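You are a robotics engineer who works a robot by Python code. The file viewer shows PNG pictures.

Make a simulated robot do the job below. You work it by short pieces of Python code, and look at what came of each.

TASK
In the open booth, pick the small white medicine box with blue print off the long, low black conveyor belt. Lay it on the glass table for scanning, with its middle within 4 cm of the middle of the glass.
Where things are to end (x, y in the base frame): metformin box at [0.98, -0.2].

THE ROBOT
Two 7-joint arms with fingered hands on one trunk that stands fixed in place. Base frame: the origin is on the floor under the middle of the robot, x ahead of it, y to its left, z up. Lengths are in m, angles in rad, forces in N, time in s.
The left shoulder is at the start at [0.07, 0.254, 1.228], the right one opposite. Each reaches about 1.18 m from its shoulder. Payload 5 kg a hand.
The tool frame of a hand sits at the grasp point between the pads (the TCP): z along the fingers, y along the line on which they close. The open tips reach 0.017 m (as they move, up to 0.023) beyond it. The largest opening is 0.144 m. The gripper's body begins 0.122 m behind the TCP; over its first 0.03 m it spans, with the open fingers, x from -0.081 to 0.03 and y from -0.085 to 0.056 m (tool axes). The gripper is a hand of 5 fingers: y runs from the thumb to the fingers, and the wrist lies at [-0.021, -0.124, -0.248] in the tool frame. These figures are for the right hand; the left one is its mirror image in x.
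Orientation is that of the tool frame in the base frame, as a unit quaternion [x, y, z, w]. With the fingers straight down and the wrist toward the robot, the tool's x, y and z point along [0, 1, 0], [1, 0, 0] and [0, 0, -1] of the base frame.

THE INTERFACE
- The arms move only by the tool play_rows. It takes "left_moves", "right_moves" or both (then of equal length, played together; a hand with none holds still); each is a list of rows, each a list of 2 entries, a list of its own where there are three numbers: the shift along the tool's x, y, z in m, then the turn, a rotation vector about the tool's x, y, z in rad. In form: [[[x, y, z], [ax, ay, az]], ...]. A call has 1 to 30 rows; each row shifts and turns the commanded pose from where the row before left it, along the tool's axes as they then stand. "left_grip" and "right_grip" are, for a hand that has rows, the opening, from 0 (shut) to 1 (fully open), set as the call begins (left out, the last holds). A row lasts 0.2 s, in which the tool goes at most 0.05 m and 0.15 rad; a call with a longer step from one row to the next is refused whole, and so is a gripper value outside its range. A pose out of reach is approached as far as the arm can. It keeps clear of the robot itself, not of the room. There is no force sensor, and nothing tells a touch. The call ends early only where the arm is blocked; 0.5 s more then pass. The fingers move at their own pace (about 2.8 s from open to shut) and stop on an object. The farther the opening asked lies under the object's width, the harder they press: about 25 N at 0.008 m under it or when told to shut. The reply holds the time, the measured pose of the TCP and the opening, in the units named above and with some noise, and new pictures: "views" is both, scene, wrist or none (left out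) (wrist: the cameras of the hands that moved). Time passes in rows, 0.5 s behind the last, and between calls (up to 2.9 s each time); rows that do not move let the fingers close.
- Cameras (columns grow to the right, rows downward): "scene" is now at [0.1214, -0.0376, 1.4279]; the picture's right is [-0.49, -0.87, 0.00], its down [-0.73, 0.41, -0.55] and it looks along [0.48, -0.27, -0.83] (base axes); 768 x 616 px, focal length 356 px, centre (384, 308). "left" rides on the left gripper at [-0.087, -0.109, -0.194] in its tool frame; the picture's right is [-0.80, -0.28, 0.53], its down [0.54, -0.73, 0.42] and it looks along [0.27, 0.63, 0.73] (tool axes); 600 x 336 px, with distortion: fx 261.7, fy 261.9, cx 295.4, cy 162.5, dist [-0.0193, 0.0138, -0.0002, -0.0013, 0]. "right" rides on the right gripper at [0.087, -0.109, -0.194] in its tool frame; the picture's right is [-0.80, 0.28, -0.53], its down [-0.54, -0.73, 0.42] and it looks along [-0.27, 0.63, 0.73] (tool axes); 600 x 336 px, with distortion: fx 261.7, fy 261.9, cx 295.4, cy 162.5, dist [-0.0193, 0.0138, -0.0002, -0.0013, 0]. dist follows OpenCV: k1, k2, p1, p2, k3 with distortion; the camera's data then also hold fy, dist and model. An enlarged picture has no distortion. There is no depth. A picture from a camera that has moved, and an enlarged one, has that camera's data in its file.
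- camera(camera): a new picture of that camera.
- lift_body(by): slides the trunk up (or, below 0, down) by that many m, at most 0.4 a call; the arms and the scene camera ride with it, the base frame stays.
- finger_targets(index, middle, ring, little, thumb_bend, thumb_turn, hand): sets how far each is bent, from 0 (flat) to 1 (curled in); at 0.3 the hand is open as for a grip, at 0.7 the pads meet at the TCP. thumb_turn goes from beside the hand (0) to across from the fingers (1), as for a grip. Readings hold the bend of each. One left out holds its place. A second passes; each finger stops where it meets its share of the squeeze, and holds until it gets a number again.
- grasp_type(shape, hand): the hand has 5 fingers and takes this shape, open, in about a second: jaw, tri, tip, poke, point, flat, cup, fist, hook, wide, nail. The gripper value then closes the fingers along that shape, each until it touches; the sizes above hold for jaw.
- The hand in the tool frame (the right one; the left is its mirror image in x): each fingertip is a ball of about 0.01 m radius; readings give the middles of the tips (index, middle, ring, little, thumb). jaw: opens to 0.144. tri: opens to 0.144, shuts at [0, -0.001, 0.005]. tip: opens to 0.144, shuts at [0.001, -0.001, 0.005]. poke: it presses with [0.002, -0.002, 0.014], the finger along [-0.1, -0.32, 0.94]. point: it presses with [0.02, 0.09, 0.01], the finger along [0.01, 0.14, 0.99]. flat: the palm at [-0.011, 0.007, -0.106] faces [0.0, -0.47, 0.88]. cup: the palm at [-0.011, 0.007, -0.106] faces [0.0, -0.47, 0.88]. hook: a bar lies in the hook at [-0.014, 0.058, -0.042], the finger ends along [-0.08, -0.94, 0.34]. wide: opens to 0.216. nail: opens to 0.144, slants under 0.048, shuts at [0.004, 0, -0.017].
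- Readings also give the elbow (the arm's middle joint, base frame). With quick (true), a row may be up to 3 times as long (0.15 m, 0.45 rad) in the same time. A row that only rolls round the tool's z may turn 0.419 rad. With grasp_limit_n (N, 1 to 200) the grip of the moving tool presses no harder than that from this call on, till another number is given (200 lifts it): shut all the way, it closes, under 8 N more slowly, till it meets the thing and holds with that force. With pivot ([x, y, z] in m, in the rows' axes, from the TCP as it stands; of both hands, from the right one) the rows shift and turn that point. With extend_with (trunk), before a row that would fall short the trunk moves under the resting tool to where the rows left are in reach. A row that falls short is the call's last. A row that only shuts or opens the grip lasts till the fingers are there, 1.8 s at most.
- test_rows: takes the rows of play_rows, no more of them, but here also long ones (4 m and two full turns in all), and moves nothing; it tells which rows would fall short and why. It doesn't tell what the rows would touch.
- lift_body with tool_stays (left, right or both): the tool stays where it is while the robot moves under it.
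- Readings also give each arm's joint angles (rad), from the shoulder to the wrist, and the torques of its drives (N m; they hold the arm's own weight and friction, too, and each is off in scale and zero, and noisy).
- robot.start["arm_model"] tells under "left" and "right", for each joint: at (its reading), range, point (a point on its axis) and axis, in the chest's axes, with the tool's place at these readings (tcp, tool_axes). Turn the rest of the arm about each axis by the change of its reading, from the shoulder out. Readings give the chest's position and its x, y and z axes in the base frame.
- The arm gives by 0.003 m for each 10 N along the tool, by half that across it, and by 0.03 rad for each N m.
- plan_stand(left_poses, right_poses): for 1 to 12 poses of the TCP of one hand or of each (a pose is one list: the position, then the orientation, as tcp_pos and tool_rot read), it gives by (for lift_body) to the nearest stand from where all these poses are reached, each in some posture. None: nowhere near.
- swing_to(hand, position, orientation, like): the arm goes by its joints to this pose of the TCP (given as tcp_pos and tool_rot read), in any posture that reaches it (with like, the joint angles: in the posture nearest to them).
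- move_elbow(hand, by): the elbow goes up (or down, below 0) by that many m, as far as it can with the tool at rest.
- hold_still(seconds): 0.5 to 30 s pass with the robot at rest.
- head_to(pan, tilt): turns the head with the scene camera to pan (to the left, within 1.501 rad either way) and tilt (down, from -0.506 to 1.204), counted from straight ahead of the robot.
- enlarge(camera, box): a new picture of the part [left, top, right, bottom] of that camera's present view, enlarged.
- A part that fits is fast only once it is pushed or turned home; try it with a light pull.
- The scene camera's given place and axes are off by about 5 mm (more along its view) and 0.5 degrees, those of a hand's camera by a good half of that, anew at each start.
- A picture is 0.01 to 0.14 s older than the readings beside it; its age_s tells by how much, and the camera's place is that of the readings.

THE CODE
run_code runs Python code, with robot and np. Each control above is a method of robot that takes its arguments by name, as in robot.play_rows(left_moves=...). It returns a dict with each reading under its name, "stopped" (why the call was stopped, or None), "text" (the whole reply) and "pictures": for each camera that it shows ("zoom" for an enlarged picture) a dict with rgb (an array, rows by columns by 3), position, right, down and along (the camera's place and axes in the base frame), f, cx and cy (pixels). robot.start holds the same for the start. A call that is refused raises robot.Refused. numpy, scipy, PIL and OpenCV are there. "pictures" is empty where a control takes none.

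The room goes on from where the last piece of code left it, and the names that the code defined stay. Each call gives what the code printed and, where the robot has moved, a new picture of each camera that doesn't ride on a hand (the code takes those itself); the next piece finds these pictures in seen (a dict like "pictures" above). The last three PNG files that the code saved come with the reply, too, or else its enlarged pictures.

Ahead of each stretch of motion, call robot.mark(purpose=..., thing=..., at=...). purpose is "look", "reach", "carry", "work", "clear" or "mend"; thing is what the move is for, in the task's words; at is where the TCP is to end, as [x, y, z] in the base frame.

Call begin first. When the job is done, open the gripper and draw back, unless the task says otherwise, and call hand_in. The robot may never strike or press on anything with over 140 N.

Request:
begin()

```text
The code runs in /workdir/runs/start0.
t: 0.0
left_tcp_pos: [0.7491, 0.1109, 1.0686]
left_tool_rot: [0.707, 0.707, 0.0, -0.001]
left_opening: 0.1435
left_shape: jaw
left_bend: [0.3, 0.3, 0.3, 0.3, 0.3, 0.97]
left_fingertips: [[-0.0089, 0.0812, 0.0055], [0.0159, 0.0819, 0.0058], [0.0391, 0.0819, -0.0002], [0.0604, 0.079, -0.0261], [-0.0001, -0.0829, 0.0031]]
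left_joint angles: [0.988, 0.326, -0.569, 1.936, 0.499, -2.012, 0.714]
left_joint torques: [28.11, 0.03, 12.55, 7.38, -0.99, 1.88, -0.31]
left_elbow: [0.4633, 0.3859, 1.0023]
right_tcp_pos: [0.65, -0.3483, 1.0247]
right_tool_rot: [0.707, 0.707, 0.0, -0.001]
right_opening: 0.1438
right_shape: jaw
right_bend: [0.3, 0.3, 0.3, 0.3, 0.3, 0.97]
right_fingertips: [[0.0098, 0.0805, 0.0043], [-0.016, 0.0817, 0.0058], [-0.0391, 0.0832, 0.0002], [-0.0607, 0.0805, -0.0254], [-0.0003, -0.0829, 0.0035]]
right_joint angles: [0.812, 1.086, -0.536, 2.217, -2.155, 1.602, -2.334]
right_joint torques: [28.63, 15.13, 13.6, 3.76, -1.25, -2.39, 0.01]
right_elbow: [0.2585, -0.6606, 1.0897]
trunk travel left (down, up): [-0.325, 0.615]
chest position: [0.0071, -0.0015, 1.2276]
chest axes: [[1.0, -0.0002, -0.0054], [0.0002, 1.0, 0.0014], [0.0054, -0.0014, 1.0]]
head pan, tilt: [-0.51, 0.979]
at 0 s; pictures: scene
```

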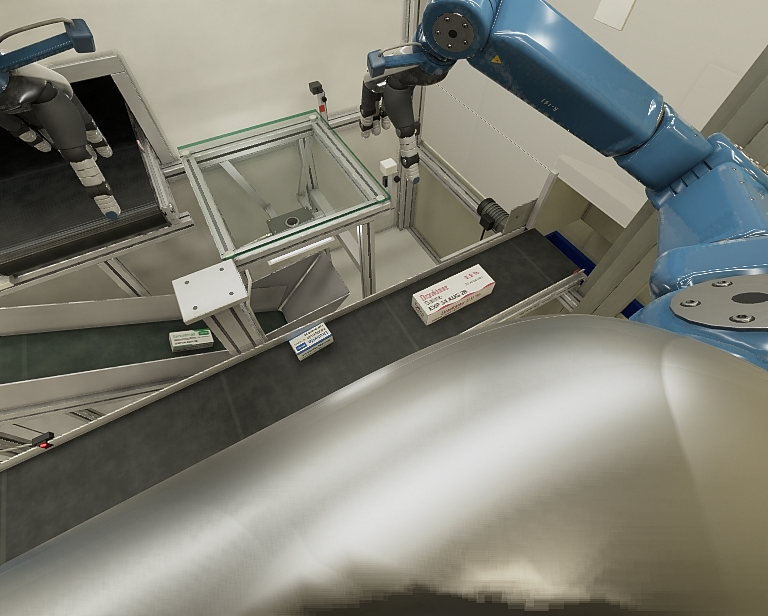

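```python
import json
from PIL import Image
s=robot.start
print({k:(v if k not in('pictures','text','arm_model') else '...') for k,v in s.items()})
print(s['arm_model'])
p=s['pictures']['scene']
print({k:v for k,v in p.items() if k!='rgb'})
z=robot.enlarge(camera='scene',box=[270,300,360,380])
Image.fromarray(z['pictures']['zoom']['rgb']).save('a.png')
print({k:v for k,v in z['pictures']['zoom'].items() if k!='rgb'}, z['pictures']['zoom']['rgb'].shape)
z2=robot.enlarge(camera='scene',box=[150,80,420,310])
Image.fromarray(z2['pictures']['zoom']['rgb']).save('b.png')
print({k:v for k,v in z2['pictures']['zoom'].items() if k!='rgb'})
r=robot.camera(camera='right')
Image.fromarray(r['pictures']['right']['rgb']).save('c.png')
print({k:v for k,v in r['pictures']['right'].items() if k!='rgb'})
```

```text
{'stopped': None, 'text': '...', 't': 0.0, 'left_tcp_pos': [0.7491, 0.1109, 1.0686], 'left_tool_rot': [0.707, 0.707, 0.0, -0.001], 'left_opening': 0.1435, 'left_shape': 'jaw', 'left_bend': [0.3, 0.3, 0.3, 0.3, 0.3, 0.97], 'left_fingertips': [[-0.0089, 0.0812, 0.0055], [0.0159, 0.0819, 0.0058], [0.0391, 0.0819, -0.0002], [0.0604, 0.079, -0.0261], [-0.0001, -0.0829, 0.0031]], 'left_joint angles': [0.988, 0.326, -0.569, 1.936, 0.499, -2.012, 0.714], 'left_joint torques': [28.11, 0.03, 12.55, 7.38, -0.99, 1.88, -0.31], 'left_elbow': [0.4633, 0.3859, 1.0023], 'right_tcp_pos': [0.65, -0.3483, 1.0247], 'right_tool_rot': [0.707, 0.707, 0.0, -0.001], 'right_opening': 0.1438, 'right_shape': 'jaw', 'right_bend': [0.3, 0.3, 0.3, 0.3, 0.3, 0.97], 'right_fingertips': [[0.0098, 0.0805, 0.0043], [-0.016, 0.0817, 0.0058], [-0.0391, 0.0832, 0.0002], [-0.0607, 0.0805, -0.0254], [-0.0003, -0.0829, 0.0035]], 'right_joint angles': [0.812, 1.086, -0.536, 2.217, -2.155, 1.602, -2.334], 'right_joint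 torques': [28.63, 15.13, 13.6, 3.76, -1.25, -2.39, 0.01], 'right_elbow': [0.2585, -0.6606, 1.0897], 'trunk travel left (down, up)': [-0.325, 0.615], 'chest position': [0.0071, -0.0015, 1.2276], 'chest axes': [[1.0, -0.0002, -0.0054], [0.0002, 1.0, 0.0014], [0.0054, -0.0014, 1.0]], 'head pan, tilt': [-0.51, 0.979], 'pictures': '...', 'arm_model': '...'}
{'left': {'at': [0.98698, 0.32568, -0.5695, 1.9354, 0.49899, -2.01167, 0.71332], 'range': [[-1.15192, 2.96706], [-0.40143, 2.56563], [-2.56563, 2.56563], [0.03491, 2.51327], [-2.86234, 2.86234], [-2.00713, 2.00713], [-3.00197, 3.00197]], 'point': [[0.0633, 0.1734, 0.0005], [0.0633, 0.2554, 0.0004], [0.1747, 0.3003, -0.0723], [0.4559, 0.3869, -0.2206], [0.5285, 0.3094, -0.1254], [0.6114, 0.136, 0.0967], [0.6449, 0.1359, 0.0531]], 'axis': [[0.0, -1.0, 0.0014], [0.5466, 0.0012, 0.8374], [-0.7934, -0.3192, 0.5183], [-0.0691, -0.7988, -0.5977], [-0.2821, 0.5903, -0.7563], [-0.5186, -0.7571, -0.3974], [-0.6096, 0.0014, 0.7927]], 'slides': [False, False, False, False, False, False, False], 'tcp': [0.7381, 0.1143, -0.1502], 'tool_axes': [[-0.0002, 1.0, -0.0019], [1.0, 0.0002, 0.0097], [0.0097, -0.0019, -1.0]]}, 'right': {'at': [0.81245, 1.08629, -0.53651, 2.21639, -2.15635, 1.60221, -2.33385], 'range': [[-1.15192, 2.96706], [-0.40143, 2.56563], [-2.56563, 2.56563], [0.03491, 2.51327], [-2.86234, 2.86234], [-2.00713, 2.00713], [-3.00197, 3.00197]], 'point': [[0.0633, -0.17, 0.001], [0.0633, -0.252, 0.0011], [0.111, -0.3763, -0.0434], [0.2546, -0.658, -0.1362], [0.3567, -0.5778, -0.0769], [0.5119, -0.3654, 0.0537], [0.5455, -0.3655, 0.0101]], 'axis': [[0.0, -1.0, 0.0014], [-0.6838, -0.001, -0.7297], [0.3398, -0.8854, -0.3172], [-0.2055, -0.3991, 0.8936], [0.5286, 0.7232, 0.4445], [-0.5728, 0.6903, -0.4419], [0.6096, -0.0017, -0.7927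]], 'slides': [False, False, False, False, False, False, False], 'tcp': [0.6386, -0.3446, -0.1933], 'tool_axes': [[0.0002, 1.0, -0.002], [1.0, -0.0002, 0.0097], [0.0097, -0.002, -1.0]]}}
{'position': array([ 0.1214, -0.0376,  1.4279]), 'right': array([-0.4886, -0.8725,  0.0014]), 'down': array([-0.7274,  0.4065, -0.5529]), 'along': array([ 0.4818, -0.2712, -0.8333]), 'f': 356.0, 'cx': 384.0, 'cy': 308.0, 'age_s': 0.022}
{'position': array([ 0.1214, -0.0376,  1.4279]), 'right': array([-0.4886, -0.8725,  0.0014]), 'down': array([-0.7274,  0.4065, -0.5529]), 'along': array([ 0.4818, -0.2712, -0.8333]), 'f': 2741.4, 'cx': 915.3, 'cy': 61.6, 'age_s': 0.022} (616, 768, 3)
{'position': array([ 0.1214, -0.0376,  1.4279]), 'right': array([-0.4886, -0.8725,  0.0014]), 'down': array([-0.7274,  0.4065, -0.5529]), 'along': array([ 0.4818, -0.2712, -0.8333]), 'f': 953.5, 'cx': 649.1, 'cy': 610.6, 'age_s': 0.022}
{'position': array([ 0.5418, -0.2609,  1.219 ]), 'right': array([ 0.2858, -0.7961,  0.5335]), 'down': array([-0.7259, -0.5433, -0.4217]), 'along': array([ 0.6256, -0.2667, -0.7332]), 'f': 261.7, 'cx': 295.4, 'cy': 162.5, 'fy': 261.9, 'dist': array([-0.0193,  0.0138, -0.0002, -0.0013,  0.    ]), 'model': 'radial', 'age_s': 0.034}
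at 0 s; pictures: a.png, b.png, c.png
```

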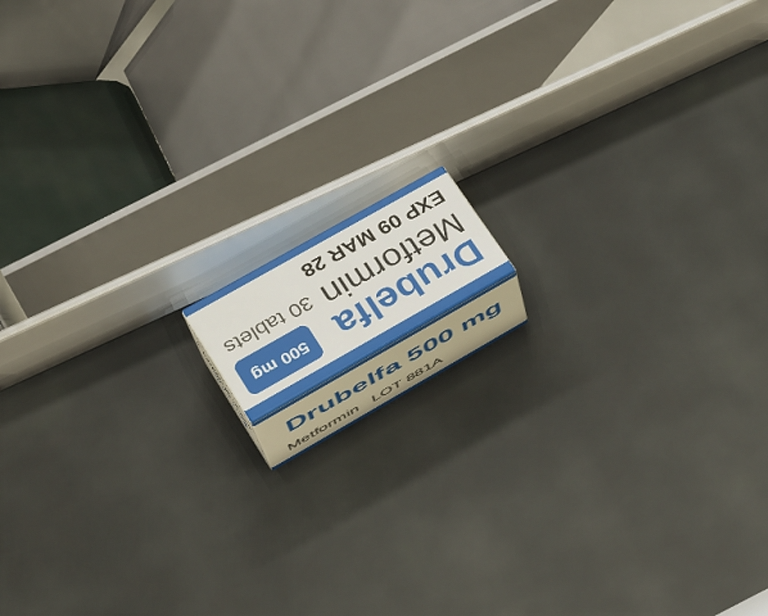

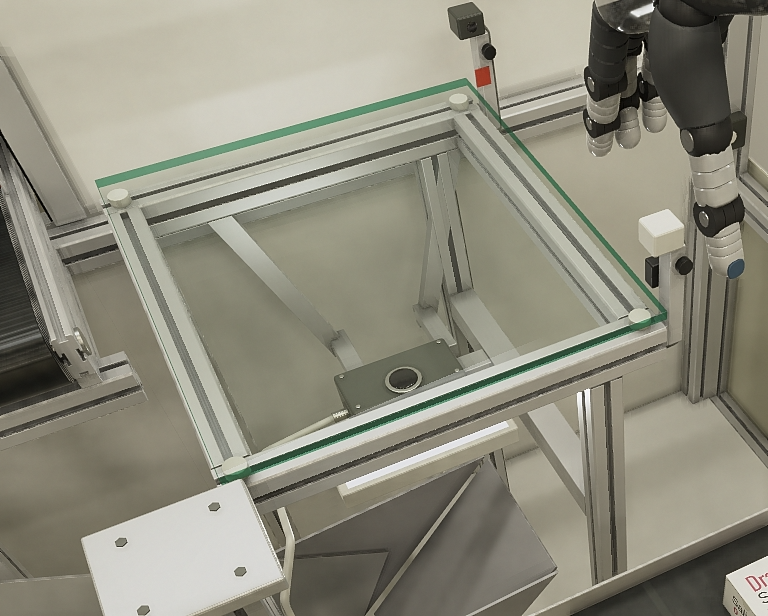

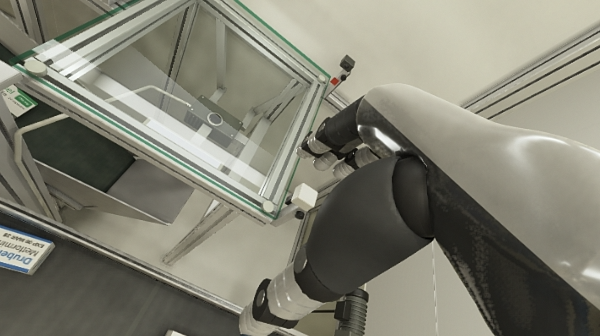

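```python
l=robot.camera(camera='left')
L0=l['pictures']['left']; R0=r['pictures']['right']; S0=p; ZB=z['pictures']['zoom']; ZG=z2['pictures']['zoom']
Image.fromarray(L0['rgb']).resize((1200,672),Image.LANCZOS).save('a.png')
print({k:v for k,v in L0.items() if k!='rgb'})
z3=robot.enlarge(camera='right',box=[0,190,110,300]); ZR=z3['pictures']['zoom']
Image.fromarray(ZR['rgb']).save('b.png')
print({k:v for k,v in ZR.items() if k!='rgb'})
z4=robot.enlarge(camera='right',box=[0,0,380,250]); ZR2=z4['pictures']['zoom']
Image.fromarray(ZR2['rgb']).save('c.png')
print({k:v for k,v in ZR2.items() if k!='rgb'})
```

```text
{'position': array([0.6398, 0.0259, 1.2614]), 'right': array([-0.2853, -0.7957, -0.5343]), 'down': array([-0.7262,  0.5433, -0.4213]), 'along': array([ 0.6255,  0.2678, -0.7328]), 'f': 261.7, 'cx': 295.4, 'cy': 162.5, 'fy': 261.9, 'dist': array([-0.0193,  0.0138, -0.0002, -0.0013,  0.    ]), 'model': 'radial', 'age_s': 0.022}
{'position': array([ 0.5418, -0.2609,  1.219 ]), 'right': array([ 0.2858, -0.7961,  0.5335]), 'down': array([-0.7259, -0.5433, -0.4217]), 'along': array([ 0.6256, -0.2667, -0.7332]), 'f': 785.2, 'cx': 956.9, 'cy': -82.6, 'age_s': 0.034}
{'position': array([ 0.5418, -0.2609,  1.219 ]), 'right': array([ 0.2858, -0.7961,  0.5335]), 'down': array([-0.7259, -0.5433, -0.4217]), 'along': array([ 0.6256, -0.2667, -0.7332]), 'f': 345.6, 'cx': 421.1, 'cy': 215.7, 'age_s': 0.034}
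at 0 s; pictures: a.png, b.png, c.png
```

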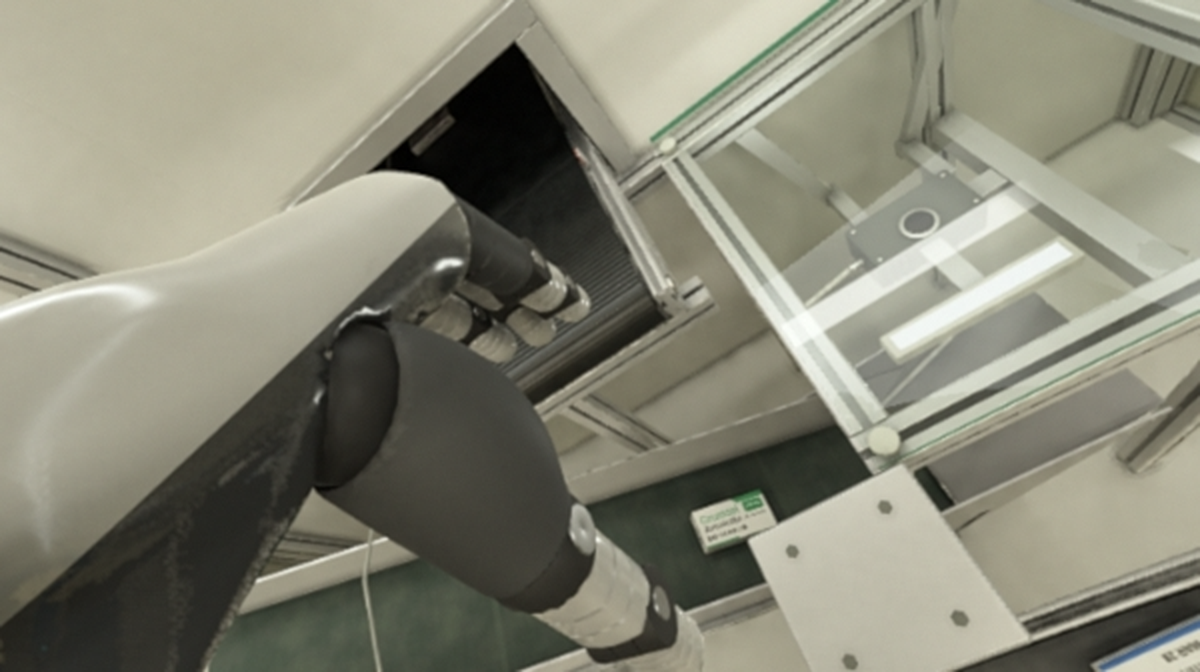

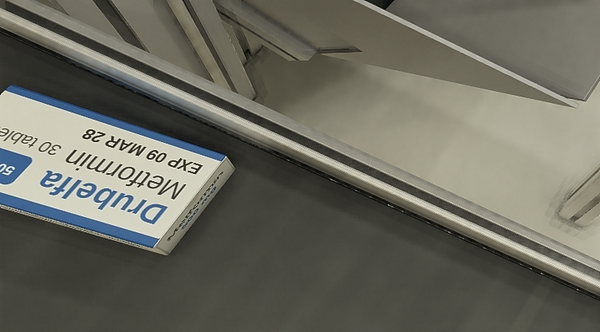

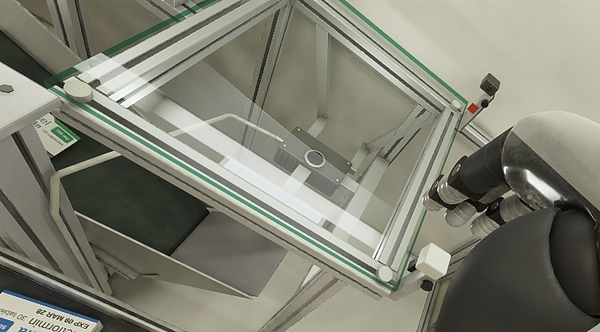

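```python
import cv2
def ray(c,u,v):
    if 'dist' in c and c.get('dist') is not None:
        K=np.array([[c['f'],0,c['cx']],[0,c.get('fy',c['f']),c['cy']],[0,0,1]])
        x,y=cv2.undistortPoints(np.array([[[u,v]]],float),K,np.array(c['dist']))[0,0]
    else:
        x,y=(u-c['cx'])/c['f'],(v-c['cy'])/c['f']
    d=np.array(c['along'])+x*np.array(c['right'])+y*np.array(c['down'])
    return np.array(c['position']),d/np.linalg.norm(d)
def tri(*obs):
    A=np.zeros((3,3));b=np.zeros(3);rs=[ray(*o) for o in obs]
    for o,d in rs:
        M=np.eye(3)-np.outer(d,d);A+=M;b+=M@o
    P=np.linalg.solve(A,b)
    return P.round(4),[round(float(np.linalg.norm(np.cross(P-o,d))),4) for o,d in rs]
def onz(c,u,v,z):
    o,d=ray(c,u,v);return (o+d*(z-o[2])/d[2]).round(4)
def proj(c,P):
    q=np.array(P)-c['position'];x,y,w=q@c['right'],q@c['down'],q@c['along']
    return (c['cx']+c['f']*x/w,c['cy']+c['f']*y/w)
print('FL',tri((ZB,183,312),(ZR,8,86)))
print('FR',tri((ZB,444,167),(ZR,227,156)))
print('NR',tri((ZB,516,266),(ZR,156,249)))
print('NRb',tri((ZB,527,320),(ZR,167,256)))
print('FL 3',tri((ZB,183,312),(ZR,8,86),(L0,1092/2,660/2)))
print('pad NL',tri((ZG,234,466),(ZR2,78,88),(L0,884/2,439/2)))
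print('pad NR',tri((ZG,640,317),(ZR2,385,273)))
print('pad FR',tri((ZG,459,100),(ZR2,457,104)))
print('pad FL',tri((ZG,119,197),(L0,668/2,145/2)))
print('plate',tri((ZG,243,480),(L0,902/2,465/2)),tri((ZG,82,539),(L0,749/2,540/2)),tri((ZG,286,580),(L0,1029/2,637/2),(ZR2,60,97)))
print('white sensor',tri((ZG,661,223),(ZR2,434,257)))
print('dark sensor',tri((ZG,465,14),(ZR2,491,81)))
```

```text
FL (array([ 0.5902, -0.0404,  0.6653]), [0.0026, 0.0026])
FR (array([ 0.5998, -0.1334,  0.6653]), [0.0021, 0.0021])
NR (array([ 0.5536, -0.1388,  0.6669]), [0.0027, 0.0027])
NRb (array([ 0.5532, -0.1377,  0.6326]), [0.0024, 0.0024])
FL 3 (array([ 0.5929, -0.0372,  0.6583]), [0.0034, 0.0044, 0.0037])
pad NL (array([ 7.594e-01, -6.000e-04,  8.278e-01]), [0.004, 0.0037, 0.0032])
pad NR (array([ 0.7518, -0.3818,  0.8396]), [0.0001, 0.0001])
pad FR (array([ 1.1775, -0.3832,  0.8371]), [0.0045, 0.0045])
pad FL (array([1.1476e+00, 9.0000e-04, 8.5630e-01]), [0.0026, 0.0026])
plate (array([7.34e-01, 1.00e-04, 8.39e-01]), [0.003, 0.003]) (array([0.7338, 0.1237, 0.8411]), [0.0005, 0.0005]) (array([ 0.6615, -0.0079,  0.8396]), [0.0325, 0.0383, 0.0665])
white sensor (array([ 0.7437, -0.3961,  0.9375]), [0.0021, 0.0021])
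dark sensor (array([ 1.1605, -0.3984,  0.9302]), [0.0057, 0.0057])
at 0 s; pictures: none, as the robot has not moved
```

```python
def zoom(cam,box,fn=None,scale=1):
    c=robot.enlarge(camera=cam,box=box)['pictures']['zoom']
    if fn:
        im=Image.fromarray(c['rgb'])
        if scale!=1: im=im.resize((int(im.width*scale),int(im.height*scale)),Image.LANCZOS)
        im.save(fn)
    return c
ZS3=zoom('scene',[160,240,400,420],'a.png')
ZR3=zoom('right',[0,200,70,280],'b.png',2)
ZL3=zoom('left',[480,260,600,336],'c.png',2)
```

```text
at 0 s; pictures: a.png, b.png, c.png
```

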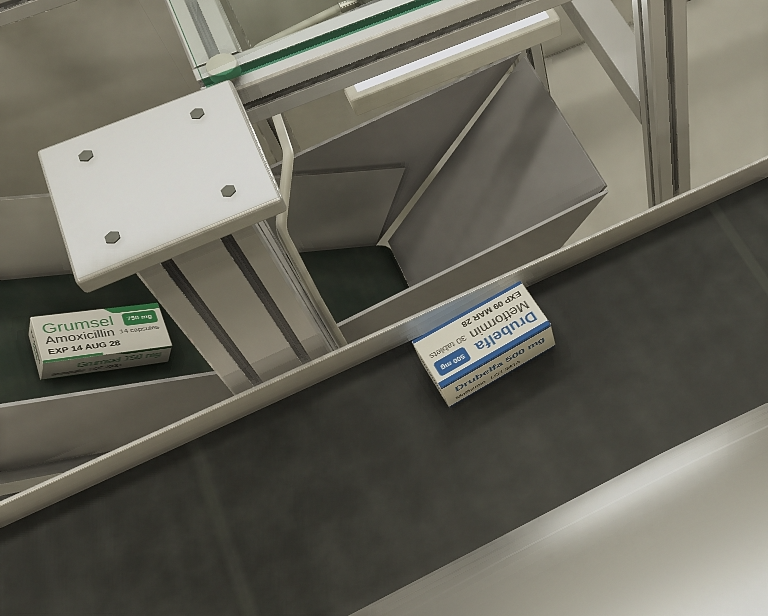

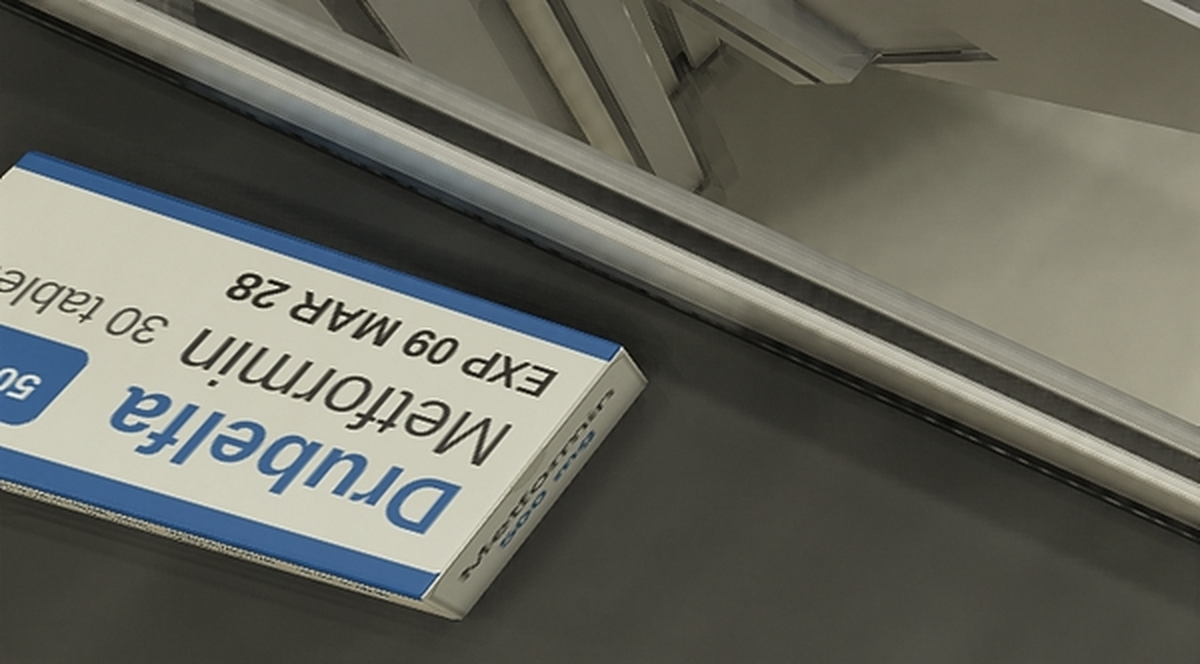

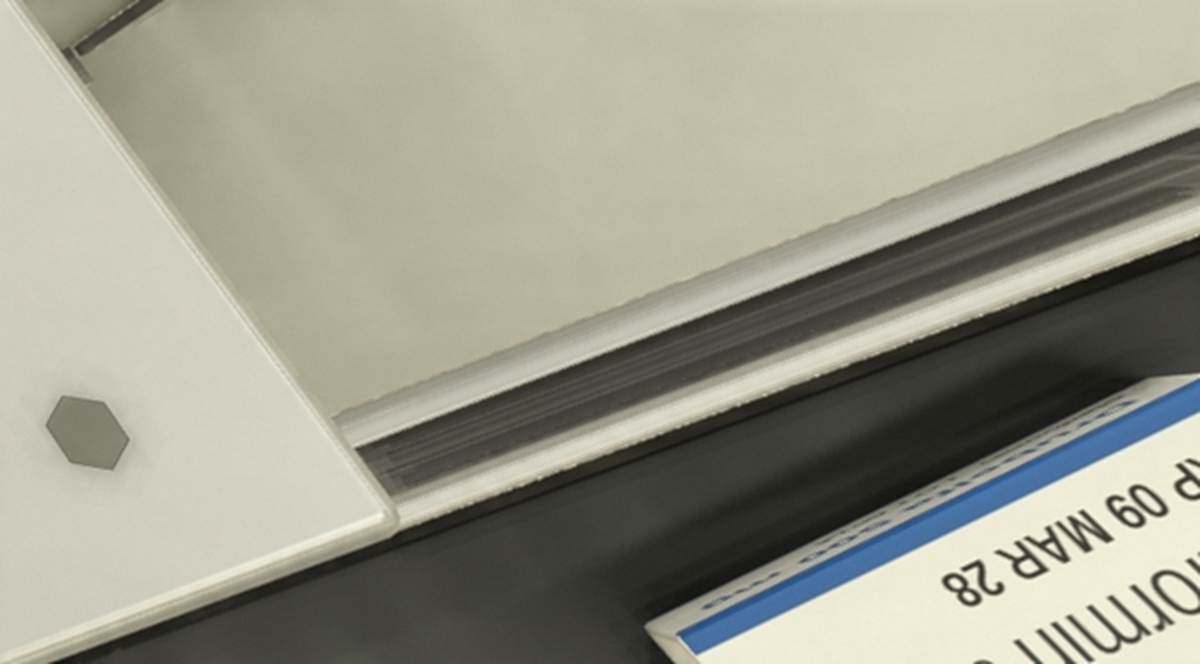

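```python
def plane(c,a,b):
    o,d1=ray(c,*a);_,d2=ray(c,*b);n=np.cross(d1,d2);n/=np.linalg.norm(n);return n,n@o
def line_at_y(pls,y):
    A=np.array([[n[0],n[2]] for n,d in pls]);b=np.array([d-n[1]*y for n,d in pls])
    x=np.linalg.lstsq(A,b,rcond=None)[0];return x.round(4),(A@x-b).round(4)
h=lambda u,v:(u/2,v/2)
pl=[plane(ZL3,h(400,528),h(1200,232)),plane(ZS3,(0,507),(768,163))]
for y in(-0.04,-0.14):print('rail top inner',y,line_at_y(pl,y))
pl=[plane(ZL3,h(400,528),h(1200,232)),plane(ZS3,(0,528),(768,178))]
for y in(-0.04,-0.14):print('rail bottom inner',y,line_at_y(pl,y))
for nm,c,pts,zz in[('L top',ZL3,[h(678,633),h(1200,385)],0.665),('L bot',ZL3,[h(647,625),h(1150,378)],0.632),('L rail',ZL3,[h(400,528),h(1200,232)],0.655),
   ('R top',ZR3,[h(28,152),h(622,345),h(424,599)],0.665),('R bot',ZR3,[h(648,382),h(462,618)],0.632),('R rail bottom',ZR3,[h(0,10),h(600,278),h(1200,540)],0.632),
   ('S top',ZB,[(183,312),(444,167),(516,266),(249,424)],0.665),('S bot',ZB,[(272,468),(527,320)],0.632)]:
    print(nm,[onz(c,*q,zz) for q in pts])
print('plate NR',tri((ZS3,283,200),(ZL3,*h(392,515))), 'NL',onz(ZS3,77,280,0.84))
print('FL',tri((ZL3,*h(678,633)),(ZR3,*h(28,152))),tri((ZL3,*h(678,633)),(ZB,183,312)))
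print('FRb',tri((ZL3,*h(1150,378)),(ZR3,*h(648,382))))
```

```text
rail top inner -0.04 (array([0.6151, 0.6544]), array([-0., -0.]))
rail top inner -0.14 (array([0.6149, 0.654 ]), array([-0.,  0.]))
rail bottom inner -0.04 (array([0.6142, 0.632 ]), array([-0., -0.]))
rail bottom inner -0.14 (array([0.6141, 0.6321]), array([-0., -0.]))
L top [array([ 0.59  , -0.0334,  0.665 ]), array([ 0.5975, -0.1213,  0.665 ])]
L bot [array([ 0.5896, -0.0333,  0.632 ]), array([ 0.5982, -0.1244,  0.632 ])]
L rail [array([ 0.6152, -0.0073,  0.655 ]), array([ 0.615 , -0.1406,  0.655 ])]
R top [array([ 0.5893, -0.0429,  0.665 ]), array([ 0.5987, -0.1345,  0.665 ]), array([ 0.5524, -0.1396,  0.665 ])]
R bot [array([ 0.5982, -0.1353,  0.632 ]), array([ 0.5526, -0.1395,  0.632 ])]
R rail bottom [array([ 0.6107, -0.0079,  0.632 ]), array([ 0.611 , -0.1154,  0.632 ]), array([ 0.6123, -0.2386,  0.632 ])]
S top [array([ 0.5924, -0.0385,  0.665 ]), array([ 0.6014, -0.1318,  0.665 ]), array([ 0.5564, -0.1369,  0.665 ]), array([ 0.5458, -0.0421,  0.665 ])]
S bot [array([ 0.5461, -0.043 ,  0.632 ]), array([ 0.555 , -0.1358,  0.632 ])]
plate NR (array([ 6.243e-01, -3.000e-04,  8.345e-01]), [0.0027, 0.0027]) NL [0.6229 0.1233 0.84  ]
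FL (array([ 0.5897, -0.0355,  0.6474]), [0.0012, 0.0012]) (array([ 0.5905, -0.0358,  0.6673]), [0.0027, 0.0027])
FRb (array([ 0.5985, -0.1301,  0.6107]), [0.0018, 0.0018])
at 0 s; pictures: none, as the robot has not moved
```

```python
from scipy.spatial.transform import Rotation as Ro, Slerp
from scipy.interpolate import CubicSpline, PchipInterpolator
RD=Ro.from_matrix(np.array([[0,1,0],[1,0,0],[0,0,-1]]).T)
def ori(yaw,tilt): return Ro.from_euler('z',yaw,degrees=True)*RD*Ro.from_euler('y',-tilt,degrees=True)
def rows_from(poses):
    out=[]
    for (p0,r0),(p1,r1) in zip(poses[:-1],poses[1:]):
        out.append([r0.inv().apply(p1-p0).tolist(),(r0.inv()*r1).as_rotvec().tolist()])
    return out
def ease(n,a=0.25):
    t=(np.arange(n)+0.5)/n; v=np.minimum(1,np.minimum(t,1-t)/a); v=np.sin(v*np.pi/2)
    return np.r_[0,np.cumsum(v)/v.sum()]
def bez(P,s):
    P=[np.array(q,float) for q in P]
    while len(P)>1:P=[a*(1-s)+b*s for a,b in zip(P[:-1],P[1:])]
    return P[0]
def path(P,r0,r1,n,rs=(0,1),a=0.25):
    ss=np.linspace(0,1,400);pts=np.array([bez(P,x) for x in ss]);L=np.r_[0,np.cumsum(np.linalg.norm(np.diff(pts,axis=0),axis=1))];L/=L[-1]
    sl=Slerp([0,1],Ro.concatenate([r0,r1]));out=[]
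    for e in ease(n,a):
        f=np.clip((e-rs[0])/(rs[1]-rs[0]),0,1)
        out.append((bez(P,np.interp(e,L,ss)),sl(f)))
    return out
def mx(rows): return max(np.linalg.norm(r[0]) for r in rows),max(np.linalg.norm(r[1]) for r in rows)
def cur(st): return np.array(st['right_tcp_pos']),Ro.from_quat(st['right_tool_rot'])
# coarse hand hull (tool frame)
HP=np.array([[x,y,z] for x in np.linspace(-.082,.034,5) for y,z in[(.103,.016),(.103,-.04),(.09,-.08),(.056,-.122),(.03,-.18),(-.094,.016),(-.094,-.1),(-.12,-.18),(-.17,-.25),(0,.016)]]+[[.12,-.109,-.194],[.1,-.08,-.17]])
OBS={'plate':([.62,-.003,.6],[.735,.127,.845]),'glass':([.73,-.41,.6],[1.22,.02,.855]),'sens':([.72,-.42,.8],[.765,-.375,.95])}
def clear(poses):
    res={}
    for k,(lo,hi) in OBS.items():
        res[k]=round(min(np.linalg.norm(np.maximum(0,np.maximum(np.array(lo)-(p+r.apply(HP)),(p+r.apply(HP))-np.array(hi))),axis=1).min() for p,r in poses),3)
    return res
p0,r0=cur(s)
RG=ori(95.6,18)
print(RG.as_matrix().round(3))
G=np.array([0.566,-0.087,0.659]); H=G-RG.apply([0,0,0.095])+np.array([0,-0.004,0])
print(H)
P1=path([p0,[0.56,-0.22,1.0],[0.50,-0.11,0.90],H],r0,RG,18,rs=(0,0.95))
rows1=rows_from(P1);print(mx(rows1),clear(P1),clear(path([H,G],RG,RG,5)))
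t=robot.test_rows(right_moves=rows1+rows_from(path([H,G],RG,RG,5)));print(t['text'])
for yaw in(95.6,70,45,20):
    Rp=ori(yaw,18)
    print(yaw,robot.plan_stand(right_poses=[list(G)+list(RG.as_quat()),[0.975,-0.2,0.875]+list(Rp.as_quat())])['text'])
for zz in(0.835,0.845,0.855):
    c=np.array([onz(ZG,*q,zz) for q in[(218,478),(666,317),(467,79),(96,181)]]);print(zz,c[:,:2].tolist(),c.mean(0))
```

```text
[[-0.947 -0.098  0.308]
 [-0.093  0.995  0.03 ]
 [-0.309  0.    -0.951]]
[ 0.53678349 -0.0938647   0.74935037]
(np.float64(0.029282063987877735), np.float64(0.12061830390404889)) {'plate': np.float64(0.01), 'glass': np.float64(0.091), 'sens': np.float64(0.055)} {'plate': np.float64(0.0), 'glass': np.float64(0.072), 'sens': np.float64(0.181)}
every row is in reach
right fingertips at the last pose, as now bent (base frame): [[0.55, -0.006, 0.653], [0.574, -0.002, 0.66], [0.594, 0.001, 0.673], [0.607, -0.001, 0.704], [0.574, -0.168, 0.658]]
95.6 by: None
70 by: 0.0
45 by: 0.0
20 by: 0.0
0.835 [[0.751, 0.0147], [0.7448, -0.4059], [1.2282, -0.4114], [1.2291, 0.0149]] [ 0.988275 -0.196925  0.835   ]
0.845 [[0.7404, 0.0138], [0.7343, -0.3997], [1.2096, -0.4051], [1.2104, 0.014]] [ 0.973675 -0.19425   0.845   ]
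0.855 [[0.7297, 0.0129], [0.7238, -0.3935], [1.1909, -0.3988], [1.1917, 0.0131]] [ 0.959025 -0.191575  0.855   ]
at 0 s; pictures: scene
```

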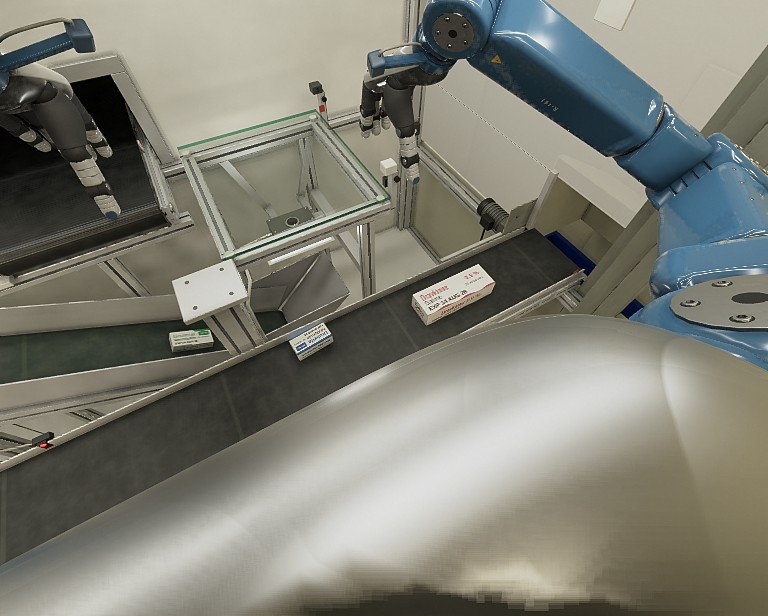

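```python
robot.mark(purpose='reach',thing='small white medicine box with blue print',at=[0.566,-0.087,0.659])
st=robot.grasp_type(shape='tri',hand='right')
print(st['right_bend'],st['right_fingertips'],st['right_opening'])
c=robot.enlarge(camera='scene',box=[270,300,360,380])['pictures']['zoom']
g0=cv2.cvtColor(ZB['rgb'],cv2.COLOR_RGB2GRAY);g1=cv2.cvtColor(c['rgb'],cv2.COLOR_RGB2GRAY)
m=cv2.matchTemplate(g1,g0[200:440,220:500],cv2.TM_CCOEFF_NORMED);_,sc,_,loc=cv2.minMaxLoc(m);print('box shift px',loc[0]-220,loc[1]-200,sc)
if sc>0.8 and abs(loc[0]-220)<20 and abs(loc[1]-200)<20:
    p0,r0=cur(st)
    P1=path([p0,[0.56,-0.22,1.0],[0.50,-0.115,0.90],H],r0,RG,18,rs=(0,0.95))
    st=robot.play_rows(right_moves=rows_from(P1),right_grip=0.86,views='wrist')
    print(st['text'])
    R1=robot.camera(camera='right')['pictures']['right']
    Image.fromarray(R1['rgb']).resize((1200,672),Image.LANCZOS).save('a.png')
```

```text
[0.3, 0.3, 0.94, 0.93, 0.31, 0.97] [[0.0126, 0.0804, 0.0048], [-0.0135, 0.0826, 0.0059], [-0.0366, -0.0101, -0.0766], [-0.0517, -0.0126, -0.0809], [-0.0003, -0.0829, 0.0035]] 0.1435
box shift px 0 0 0.9896665811538696
t: 6.3
left_tcp_pos: [0.7496, 0.1114, 1.0675]
left_tool_rot: [0.707, 0.707, 0.0, -0.001]
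left_opening: 0.1435
left_shape: jaw
left_bend: [0.3, 0.3, 0.3, 0.3, 0.3, 0.97]
left_fingertips: [[-0.0089, 0.0812, 0.0055], [0.0159, 0.0819, 0.0058], [0.0391, 0.0819, -0.0002], [0.0612, 0.0797, -0.027], [-0.0001, -0.0829, 0.0031]]
left_joint angles: [0.976, 0.326, -0.572, 1.937, 0.49, -2.005, 0.712]
left_joint torques: [29.66, -0.91, 12.72, 7.73, -0.97, 1.9, -0.35]
left_elbow: [0.4606, 0.3871, 1.0057]
right_tcp_pos: [0.5352, -0.0948, 0.7494]
right_tool_rot: [-0.048, 0.987, 0.006, 0.156]
right_opening: 0.1241
right_shape: tri
right_bend: [0.35, 0.36, 0.95, 0.96, 0.36, 0.98]
right_fingertips: [[0.0112, 0.0724, 0.006], [-0.014, 0.0721, 0.0064], [-0.036, -0.009, -0.0795], [-0.052, -0.0108, -0.0882], [0.0003, -0.0727, 0.0043]]
right_joint angles: [1.717, 0.763, -2.379, 2.18, -2.447, 0.283, -2.978]
right_joint torques: [33.04, 0.56, 12.41, 4.78, -0.27, -2.95, 0.12]
right_elbow: [0.4269, -0.5589, 1.2585]
right joints allow a turn about the tool's z of: [0.524, 0.0]
trunk travel left (down, up): [-0.325, 0.615]
chest position: [0.0069, -0.0017, 1.2332]
chest axes: [[1.0, 0.0, -0.0057], [0.0, 1.0, 0.0006], [0.0057, -0.0006, 1.0]]
head pan, tilt: [-0.51, 0.979]
at 6 s; pictures: scene, a.png
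```

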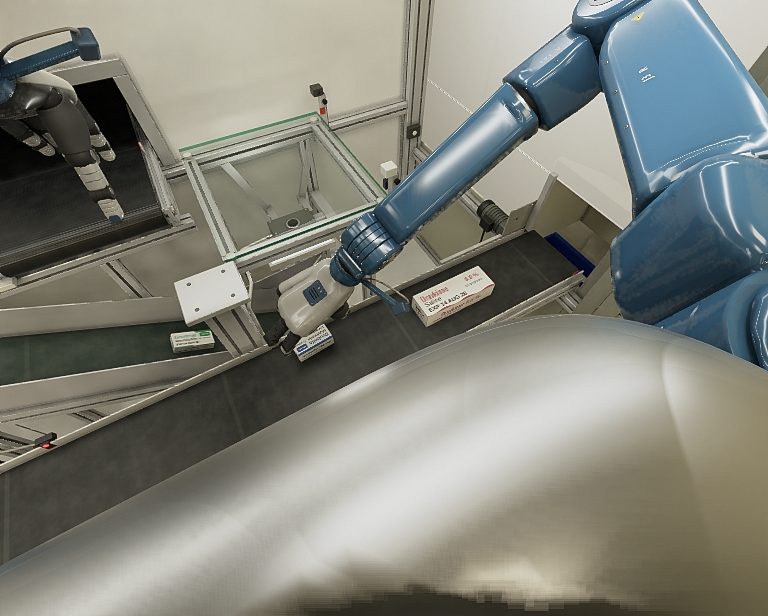

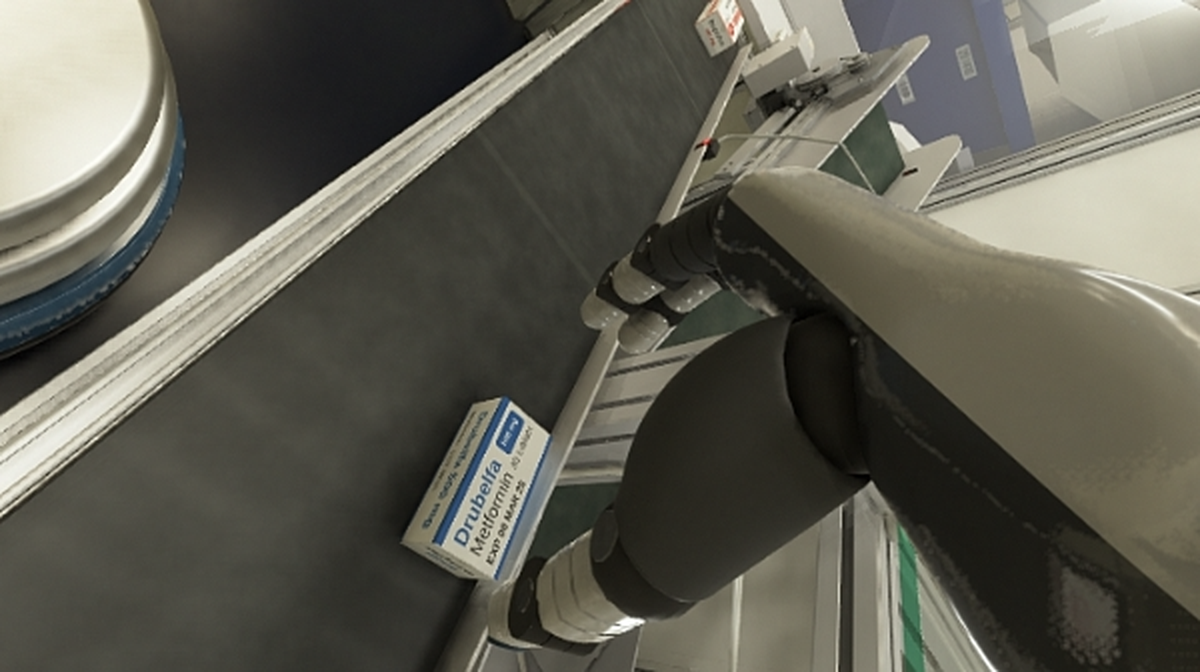

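```python
ZH=zoom('right',[190,190,290,300],'a.png',2)
print({k:v for k,v in ZH.items() if k!='rgb'})
for n,P in dict(FL=(0.5905,-0.038,.665),FR=(0.5995,-0.131,.665),NR=(0.554,-0.136,.665),NL=(0.545,-0.042,.665),NRb=(0.554,-0.136,.632),NLb=(0.545,-0.042,.632)).items():
    print(n,(np.array(proj(ZH,P))*2).round())
```

```text
{'position': array([ 0.405 , -0.2163,  0.9082]), 'right': array([0.5633, 0.343 , 0.7517]), 'down': array([ 0.714, -0.66 , -0.234]), 'along': array([ 0.4158,  0.6685, -0.6167]), 'f': 785.2, 'cx': 466.7, 'cy': -82.6, 'age_s': 0.036}
FL [856. 160.]
FR [693. 596.]
NR [512. 487.]
NL [720.  37.]
NRb [405. 483.]
NLb [620.  60.]
at 6 s; pictures: a.png
```

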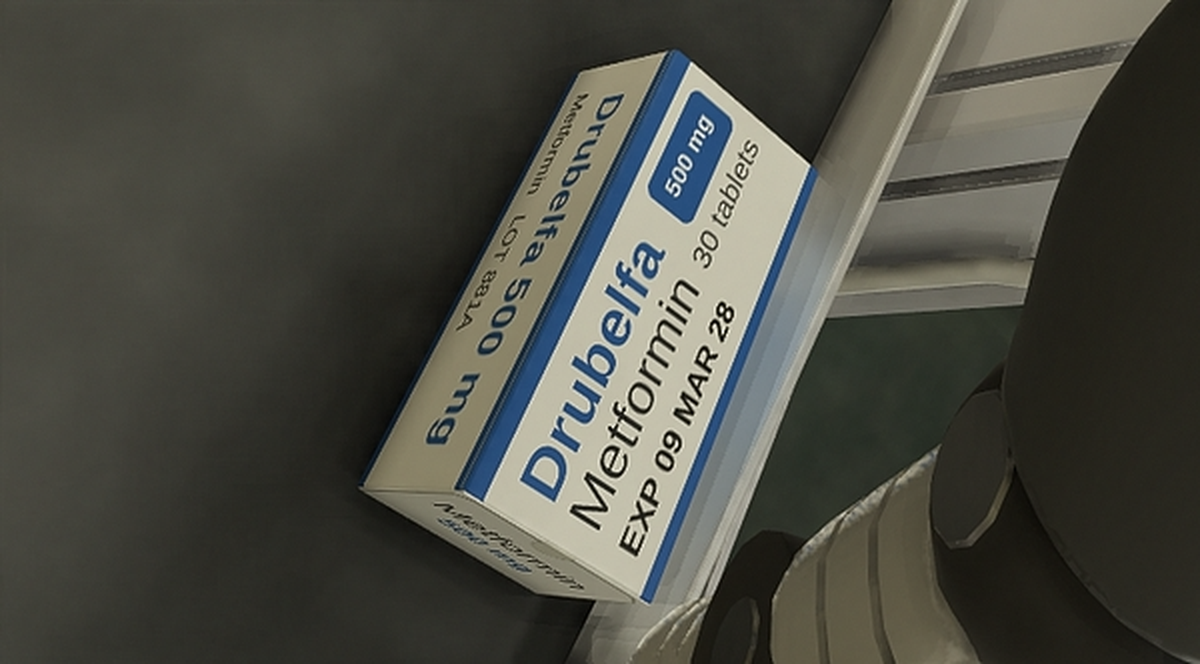

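```python
from scipy.optimize import least_squares
def corr(c,e):
    B=np.array([c['right'],c['down'],c['along']]).T
    B2=B@Ro.from_rotvec(e[3:]).as_matrix()
    d=dict(c);d['position']=np.array(c['position'])+B@e[:3];d['right'],d['down'],d['along']=B2.T;return d
def corner(b,n):
    sx=1 if n[0]=='F' else -1; sy=1 if n[1]=='L' else -1
    q=Ro.from_euler('z',b[3]).apply([sx*b[5]/2,sy*b[4]/2,-b[6] if n.endswith('b') else 0]);return b[:3]+q
obsB=[('S',ZB,dict(FL=(183,312),FR=(444,167),NR=(516,266),NL=(247,422),NLb=(272,468),NRb=(527,320)),2.5),
('R',ZR3,dict(FL=h(28,152),FR=h(622,345),NR=h(424,599),FRb=h(648,382),NRb=h(462,618)),2),
('L',ZL3,dict(FL=h(678,633),FLb=h(647,625),FRb=h(1150,378)),2.5),
('R',ZH,dict(FL=h(819,171),FR=h(649,603),NR=h(461,488),NL=h(674,49),NRb=h(359,487),NLb=h(577,72),FRb=h(540,594)),1.5)]
obsP={'padNL':[('S',ZG,(234,466)),('R',ZR2,(78,88)),('L',L0,(442,219.5))],'padNR':[('S',ZG,(640,317)),('R',ZR2,(385,273))],'padFR':[('S',ZG,(459,100)),('R',ZR2,(457,104))],'padFL':[('S',ZG,(119,197)),('L',L0,(334,72.5))],
'plFR':[('S',ZG,(243,480)),('L',L0,(451,232.5))],'plFL':[('S',ZG,(82,539)),('L',L0,(374.5,270))],'plNR':[('S',ZS3,(283,200)),('L',ZL3,h(392,515))]}
def rres(c,uv,P):
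    o,d=ray(c,*uv);q=P-o;q/=np.linalg.norm(q);e=q-d
    return np.array([e@c['right'],e@c['down']])*c['f']
def unpack(x):
    E={'S':x[7:13],'R':x[13:19],'L':x[19:25]};g=x[25:30];pl=x[30:35]
    Pn={'padNL':[g[0],g[2],g[4]],'padNR':[g[0],g[3],g[4]],'padFR':[g[1],g[3],g[4]],'padFL':[g[1],g[2],g[4]],'plFR':[pl[1],pl[2],pl[4]],'plFL':[pl[1],pl[3],pl[4]],'plNR':[pl[0],pl[2],pl[4]]}
    return x[:7],E,Pn
def res(x):
    b,E,Pn=unpack(x);r=[]
    for k,c,d,sg in obsB:
        cc=corr(c,E[k])
        for n,uv in d.items(): r+=list(rres(cc,uv,corner(b,n))/sg)
    for n,ol in obsP.items():
        for k,c,uv in ol: r+=list(rres(corr(c,E[k]),uv,np.array(Pn[n]))/(2 if c['f']>700 else 1))
    for k,f in(('S',1),('R',.6),('L',.6)): r+=list(E[k]/(f*np.array([.004,.004,.007,.007,.007,.007])))
    return np.array(r)
x0=np.r_[.572,-.087,.655,.1,.095,.047,.034,np.zeros(18),.76,1.19,0,-.39,.835,.625,.735,0,.124,.84]
so=least_squares(res,x0,x_scale=0.01);x=so.x;sd=np.sqrt(np.diag(np.linalg.inv(so.jac.T@so.jac)))
np.set_printoptions(suppress=True,precision=4,linewidth=160)
print('box',x[:7],sd[:7]);print('E',x[7:25].reshape(3,6));print('pads',x[25:30],sd[25:30]);print('plate',x[30:35]);print(so.cost,np.abs(so.fun).max(),so.fun.round(1))
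b,E,Pn=unpack(x)
for y in(-0.04,-0.14):print('rail top',line_at_y([plane(corr(ZL3,E['L']),h(400,528),h(1200,232)),plane(corr(ZS3,E['S']),(0,507),(768,163)),plane(corr(ZH,E['R']),h(955,0),h(705,590))],y))
```

```text
box [ 0.573  -0.0869  0.6515  0.0944  0.0948  0.0472  0.0342] [0.0012 0.0018 0.0036 0.0048 0.0008 0.0006 0.0008]
E [[ 0.0002  0.0032  0.0009 -0.0049  0.0022 -0.0013]
 [ 0.0005  0.      0.0014  0.0004 -0.0009  0.0015]
 [ 0.0001 -0.0021  0.0003  0.0019 -0.0003 -0.0035]]
pads [ 0.7632  1.1981  0.0003 -0.3888  0.8189] [0.0027 0.0065 0.0024 0.0018 0.0043]
plate [ 0.6261  0.7409 -0.0009  0.127   0.8219]
6.581768080266483 1.4119657259491385 [-0.4 -0.6 -0.3 -0.4 -0.2  1.4  1.2 -0.2 -0.2  0.1  0.2 -0.2  0.1 -0.3  0.2  0.4 -0.2 -0.2 -0.  -0.2 -0.   0.  -0.1  0.1 -0.1 -0.   0.3 -0.5 -0.7 -0.2 -0.3
  0.1  0.5  0.8  0.6 -0.2  0.  -0.1  0.  -0.2 -0.2 -0.4  0.3 -0.2  0.   0.1 -0.5  0.2 -0.6 -0.2  0.2  0.5  0.1  0.  -0.3  0.   0.2 -0.4 -0.1  0.2 -0.2  0.1
  0.3 -0.5  0.4  0.3 -0.2  0.1 -0.6  0.   0.2  0.   0.   0.8  0.1 -0.7  0.3 -0.2  0.2  0.   0.3  0.1 -0.2  0.4  0.  -0.9  0.1  0.4 -0.1 -0.8]
rail top (array([0.6175, 0.6393]), array([ 0.0004, -0.002 ,  0.0017]))
rail top (array([0.6173, 0.6412]), array([ 0.0006, -0.0033,  0.0028]))
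at 6 s; pictures: none, as the robot has not moved
```

```python
RG=ori(95.4,18)
G=np.array([0.573,-0.087,0.637])-RG.apply([-0.001,0,0.007]);print(G)
p0,r0=cur(st)
P2=path([p0,G-RG.apply([0,0,0.05]),G],r0,RG,7,a=0.4)
rows2=rows_from(P2);print(mx(rows2))
t=robot.test_rows(right_moves=rows2);print(t['text'])
if t['text'].startswith('every row is in reach'):
    robot.mark(purpose='reach',thing='small white medicine box with blue print',at=G.round(3).tolist())
    st=robot.play_rows(right_moves=rows2)
    print('\n'.join(l for l in st['text'].split('\n') if not l.startswith('left')))
    ZH2=zoom('right',[220,130,380,310],'a.png',2)
    ZS4=zoom('scene',[250,270,380,390],'b.png')
    for n in['FL','FR','NR','NL','NRb','NLb']:print(n,(np.array(proj(corr(ZH2,E['R']),corner(b,n)))*2).round())
```

```text
[ 0.5699 -0.0873  0.6433]
(np.float64(0.022297017776318824), np.float64(0.0008072426128367736))
every row is in reach
right fingertips at the last pose, as now bent (base frame): [[0.553, -0.015, 0.635], [0.577, -0.012, 0.642], [0.58, -0.094, 0.73], [0.593, -0.094, 0.744], [0.578, -0.158, 0.64]]
t: 8.1
right_tcp_pos: [0.5698, -0.0862, 0.6442]
right_tool_rot: [-0.049, 0.987, 0.008, 0.156]
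right_opening: 0.1241
right_shape: tri
right_bend: [0.35, 0.36, 0.95, 0.96, 0.36, 0.98]
right_fingertips: [[0.0112, 0.0724, 0.006], [-0.014, 0.0721, 0.0064], [-0.036, -0.009, -0.0795], [-0.052, -0.0108, -0.0882], [0.0003, -0.0727, 0.0043]]
right_joint angles: [1.503, 0.688, -2.318, 1.948, -2.522, 0.201, -2.997]
right_joint torques: [35.02, 1.4, 12.82, 6.06, 0.0, -2.89, 0.16]
right_elbow: [0.4461, -0.531, 1.1787]
right joints allow a turn about the tool's z of: [0.524, -0.175]
trunk travel left (down, up): [-0.325, 0.615]
chest position: [0.0073, -0.0002, 1.2286]
chest axes: [[1.0, 0.0, -0.0058], [0.0, 1.0, 0.0005], [0.0058, -0.0005, 1.0]]
head pan, tilt: [-0.51, 0.979]
FL [693. 231.]
FR [601. 575.]
NR [460. 474.]
NL [594. 123.]
NRb [355. 475.]
NLb [501. 152.]
at 8 s; pictures: scene, a.png, b.png
```

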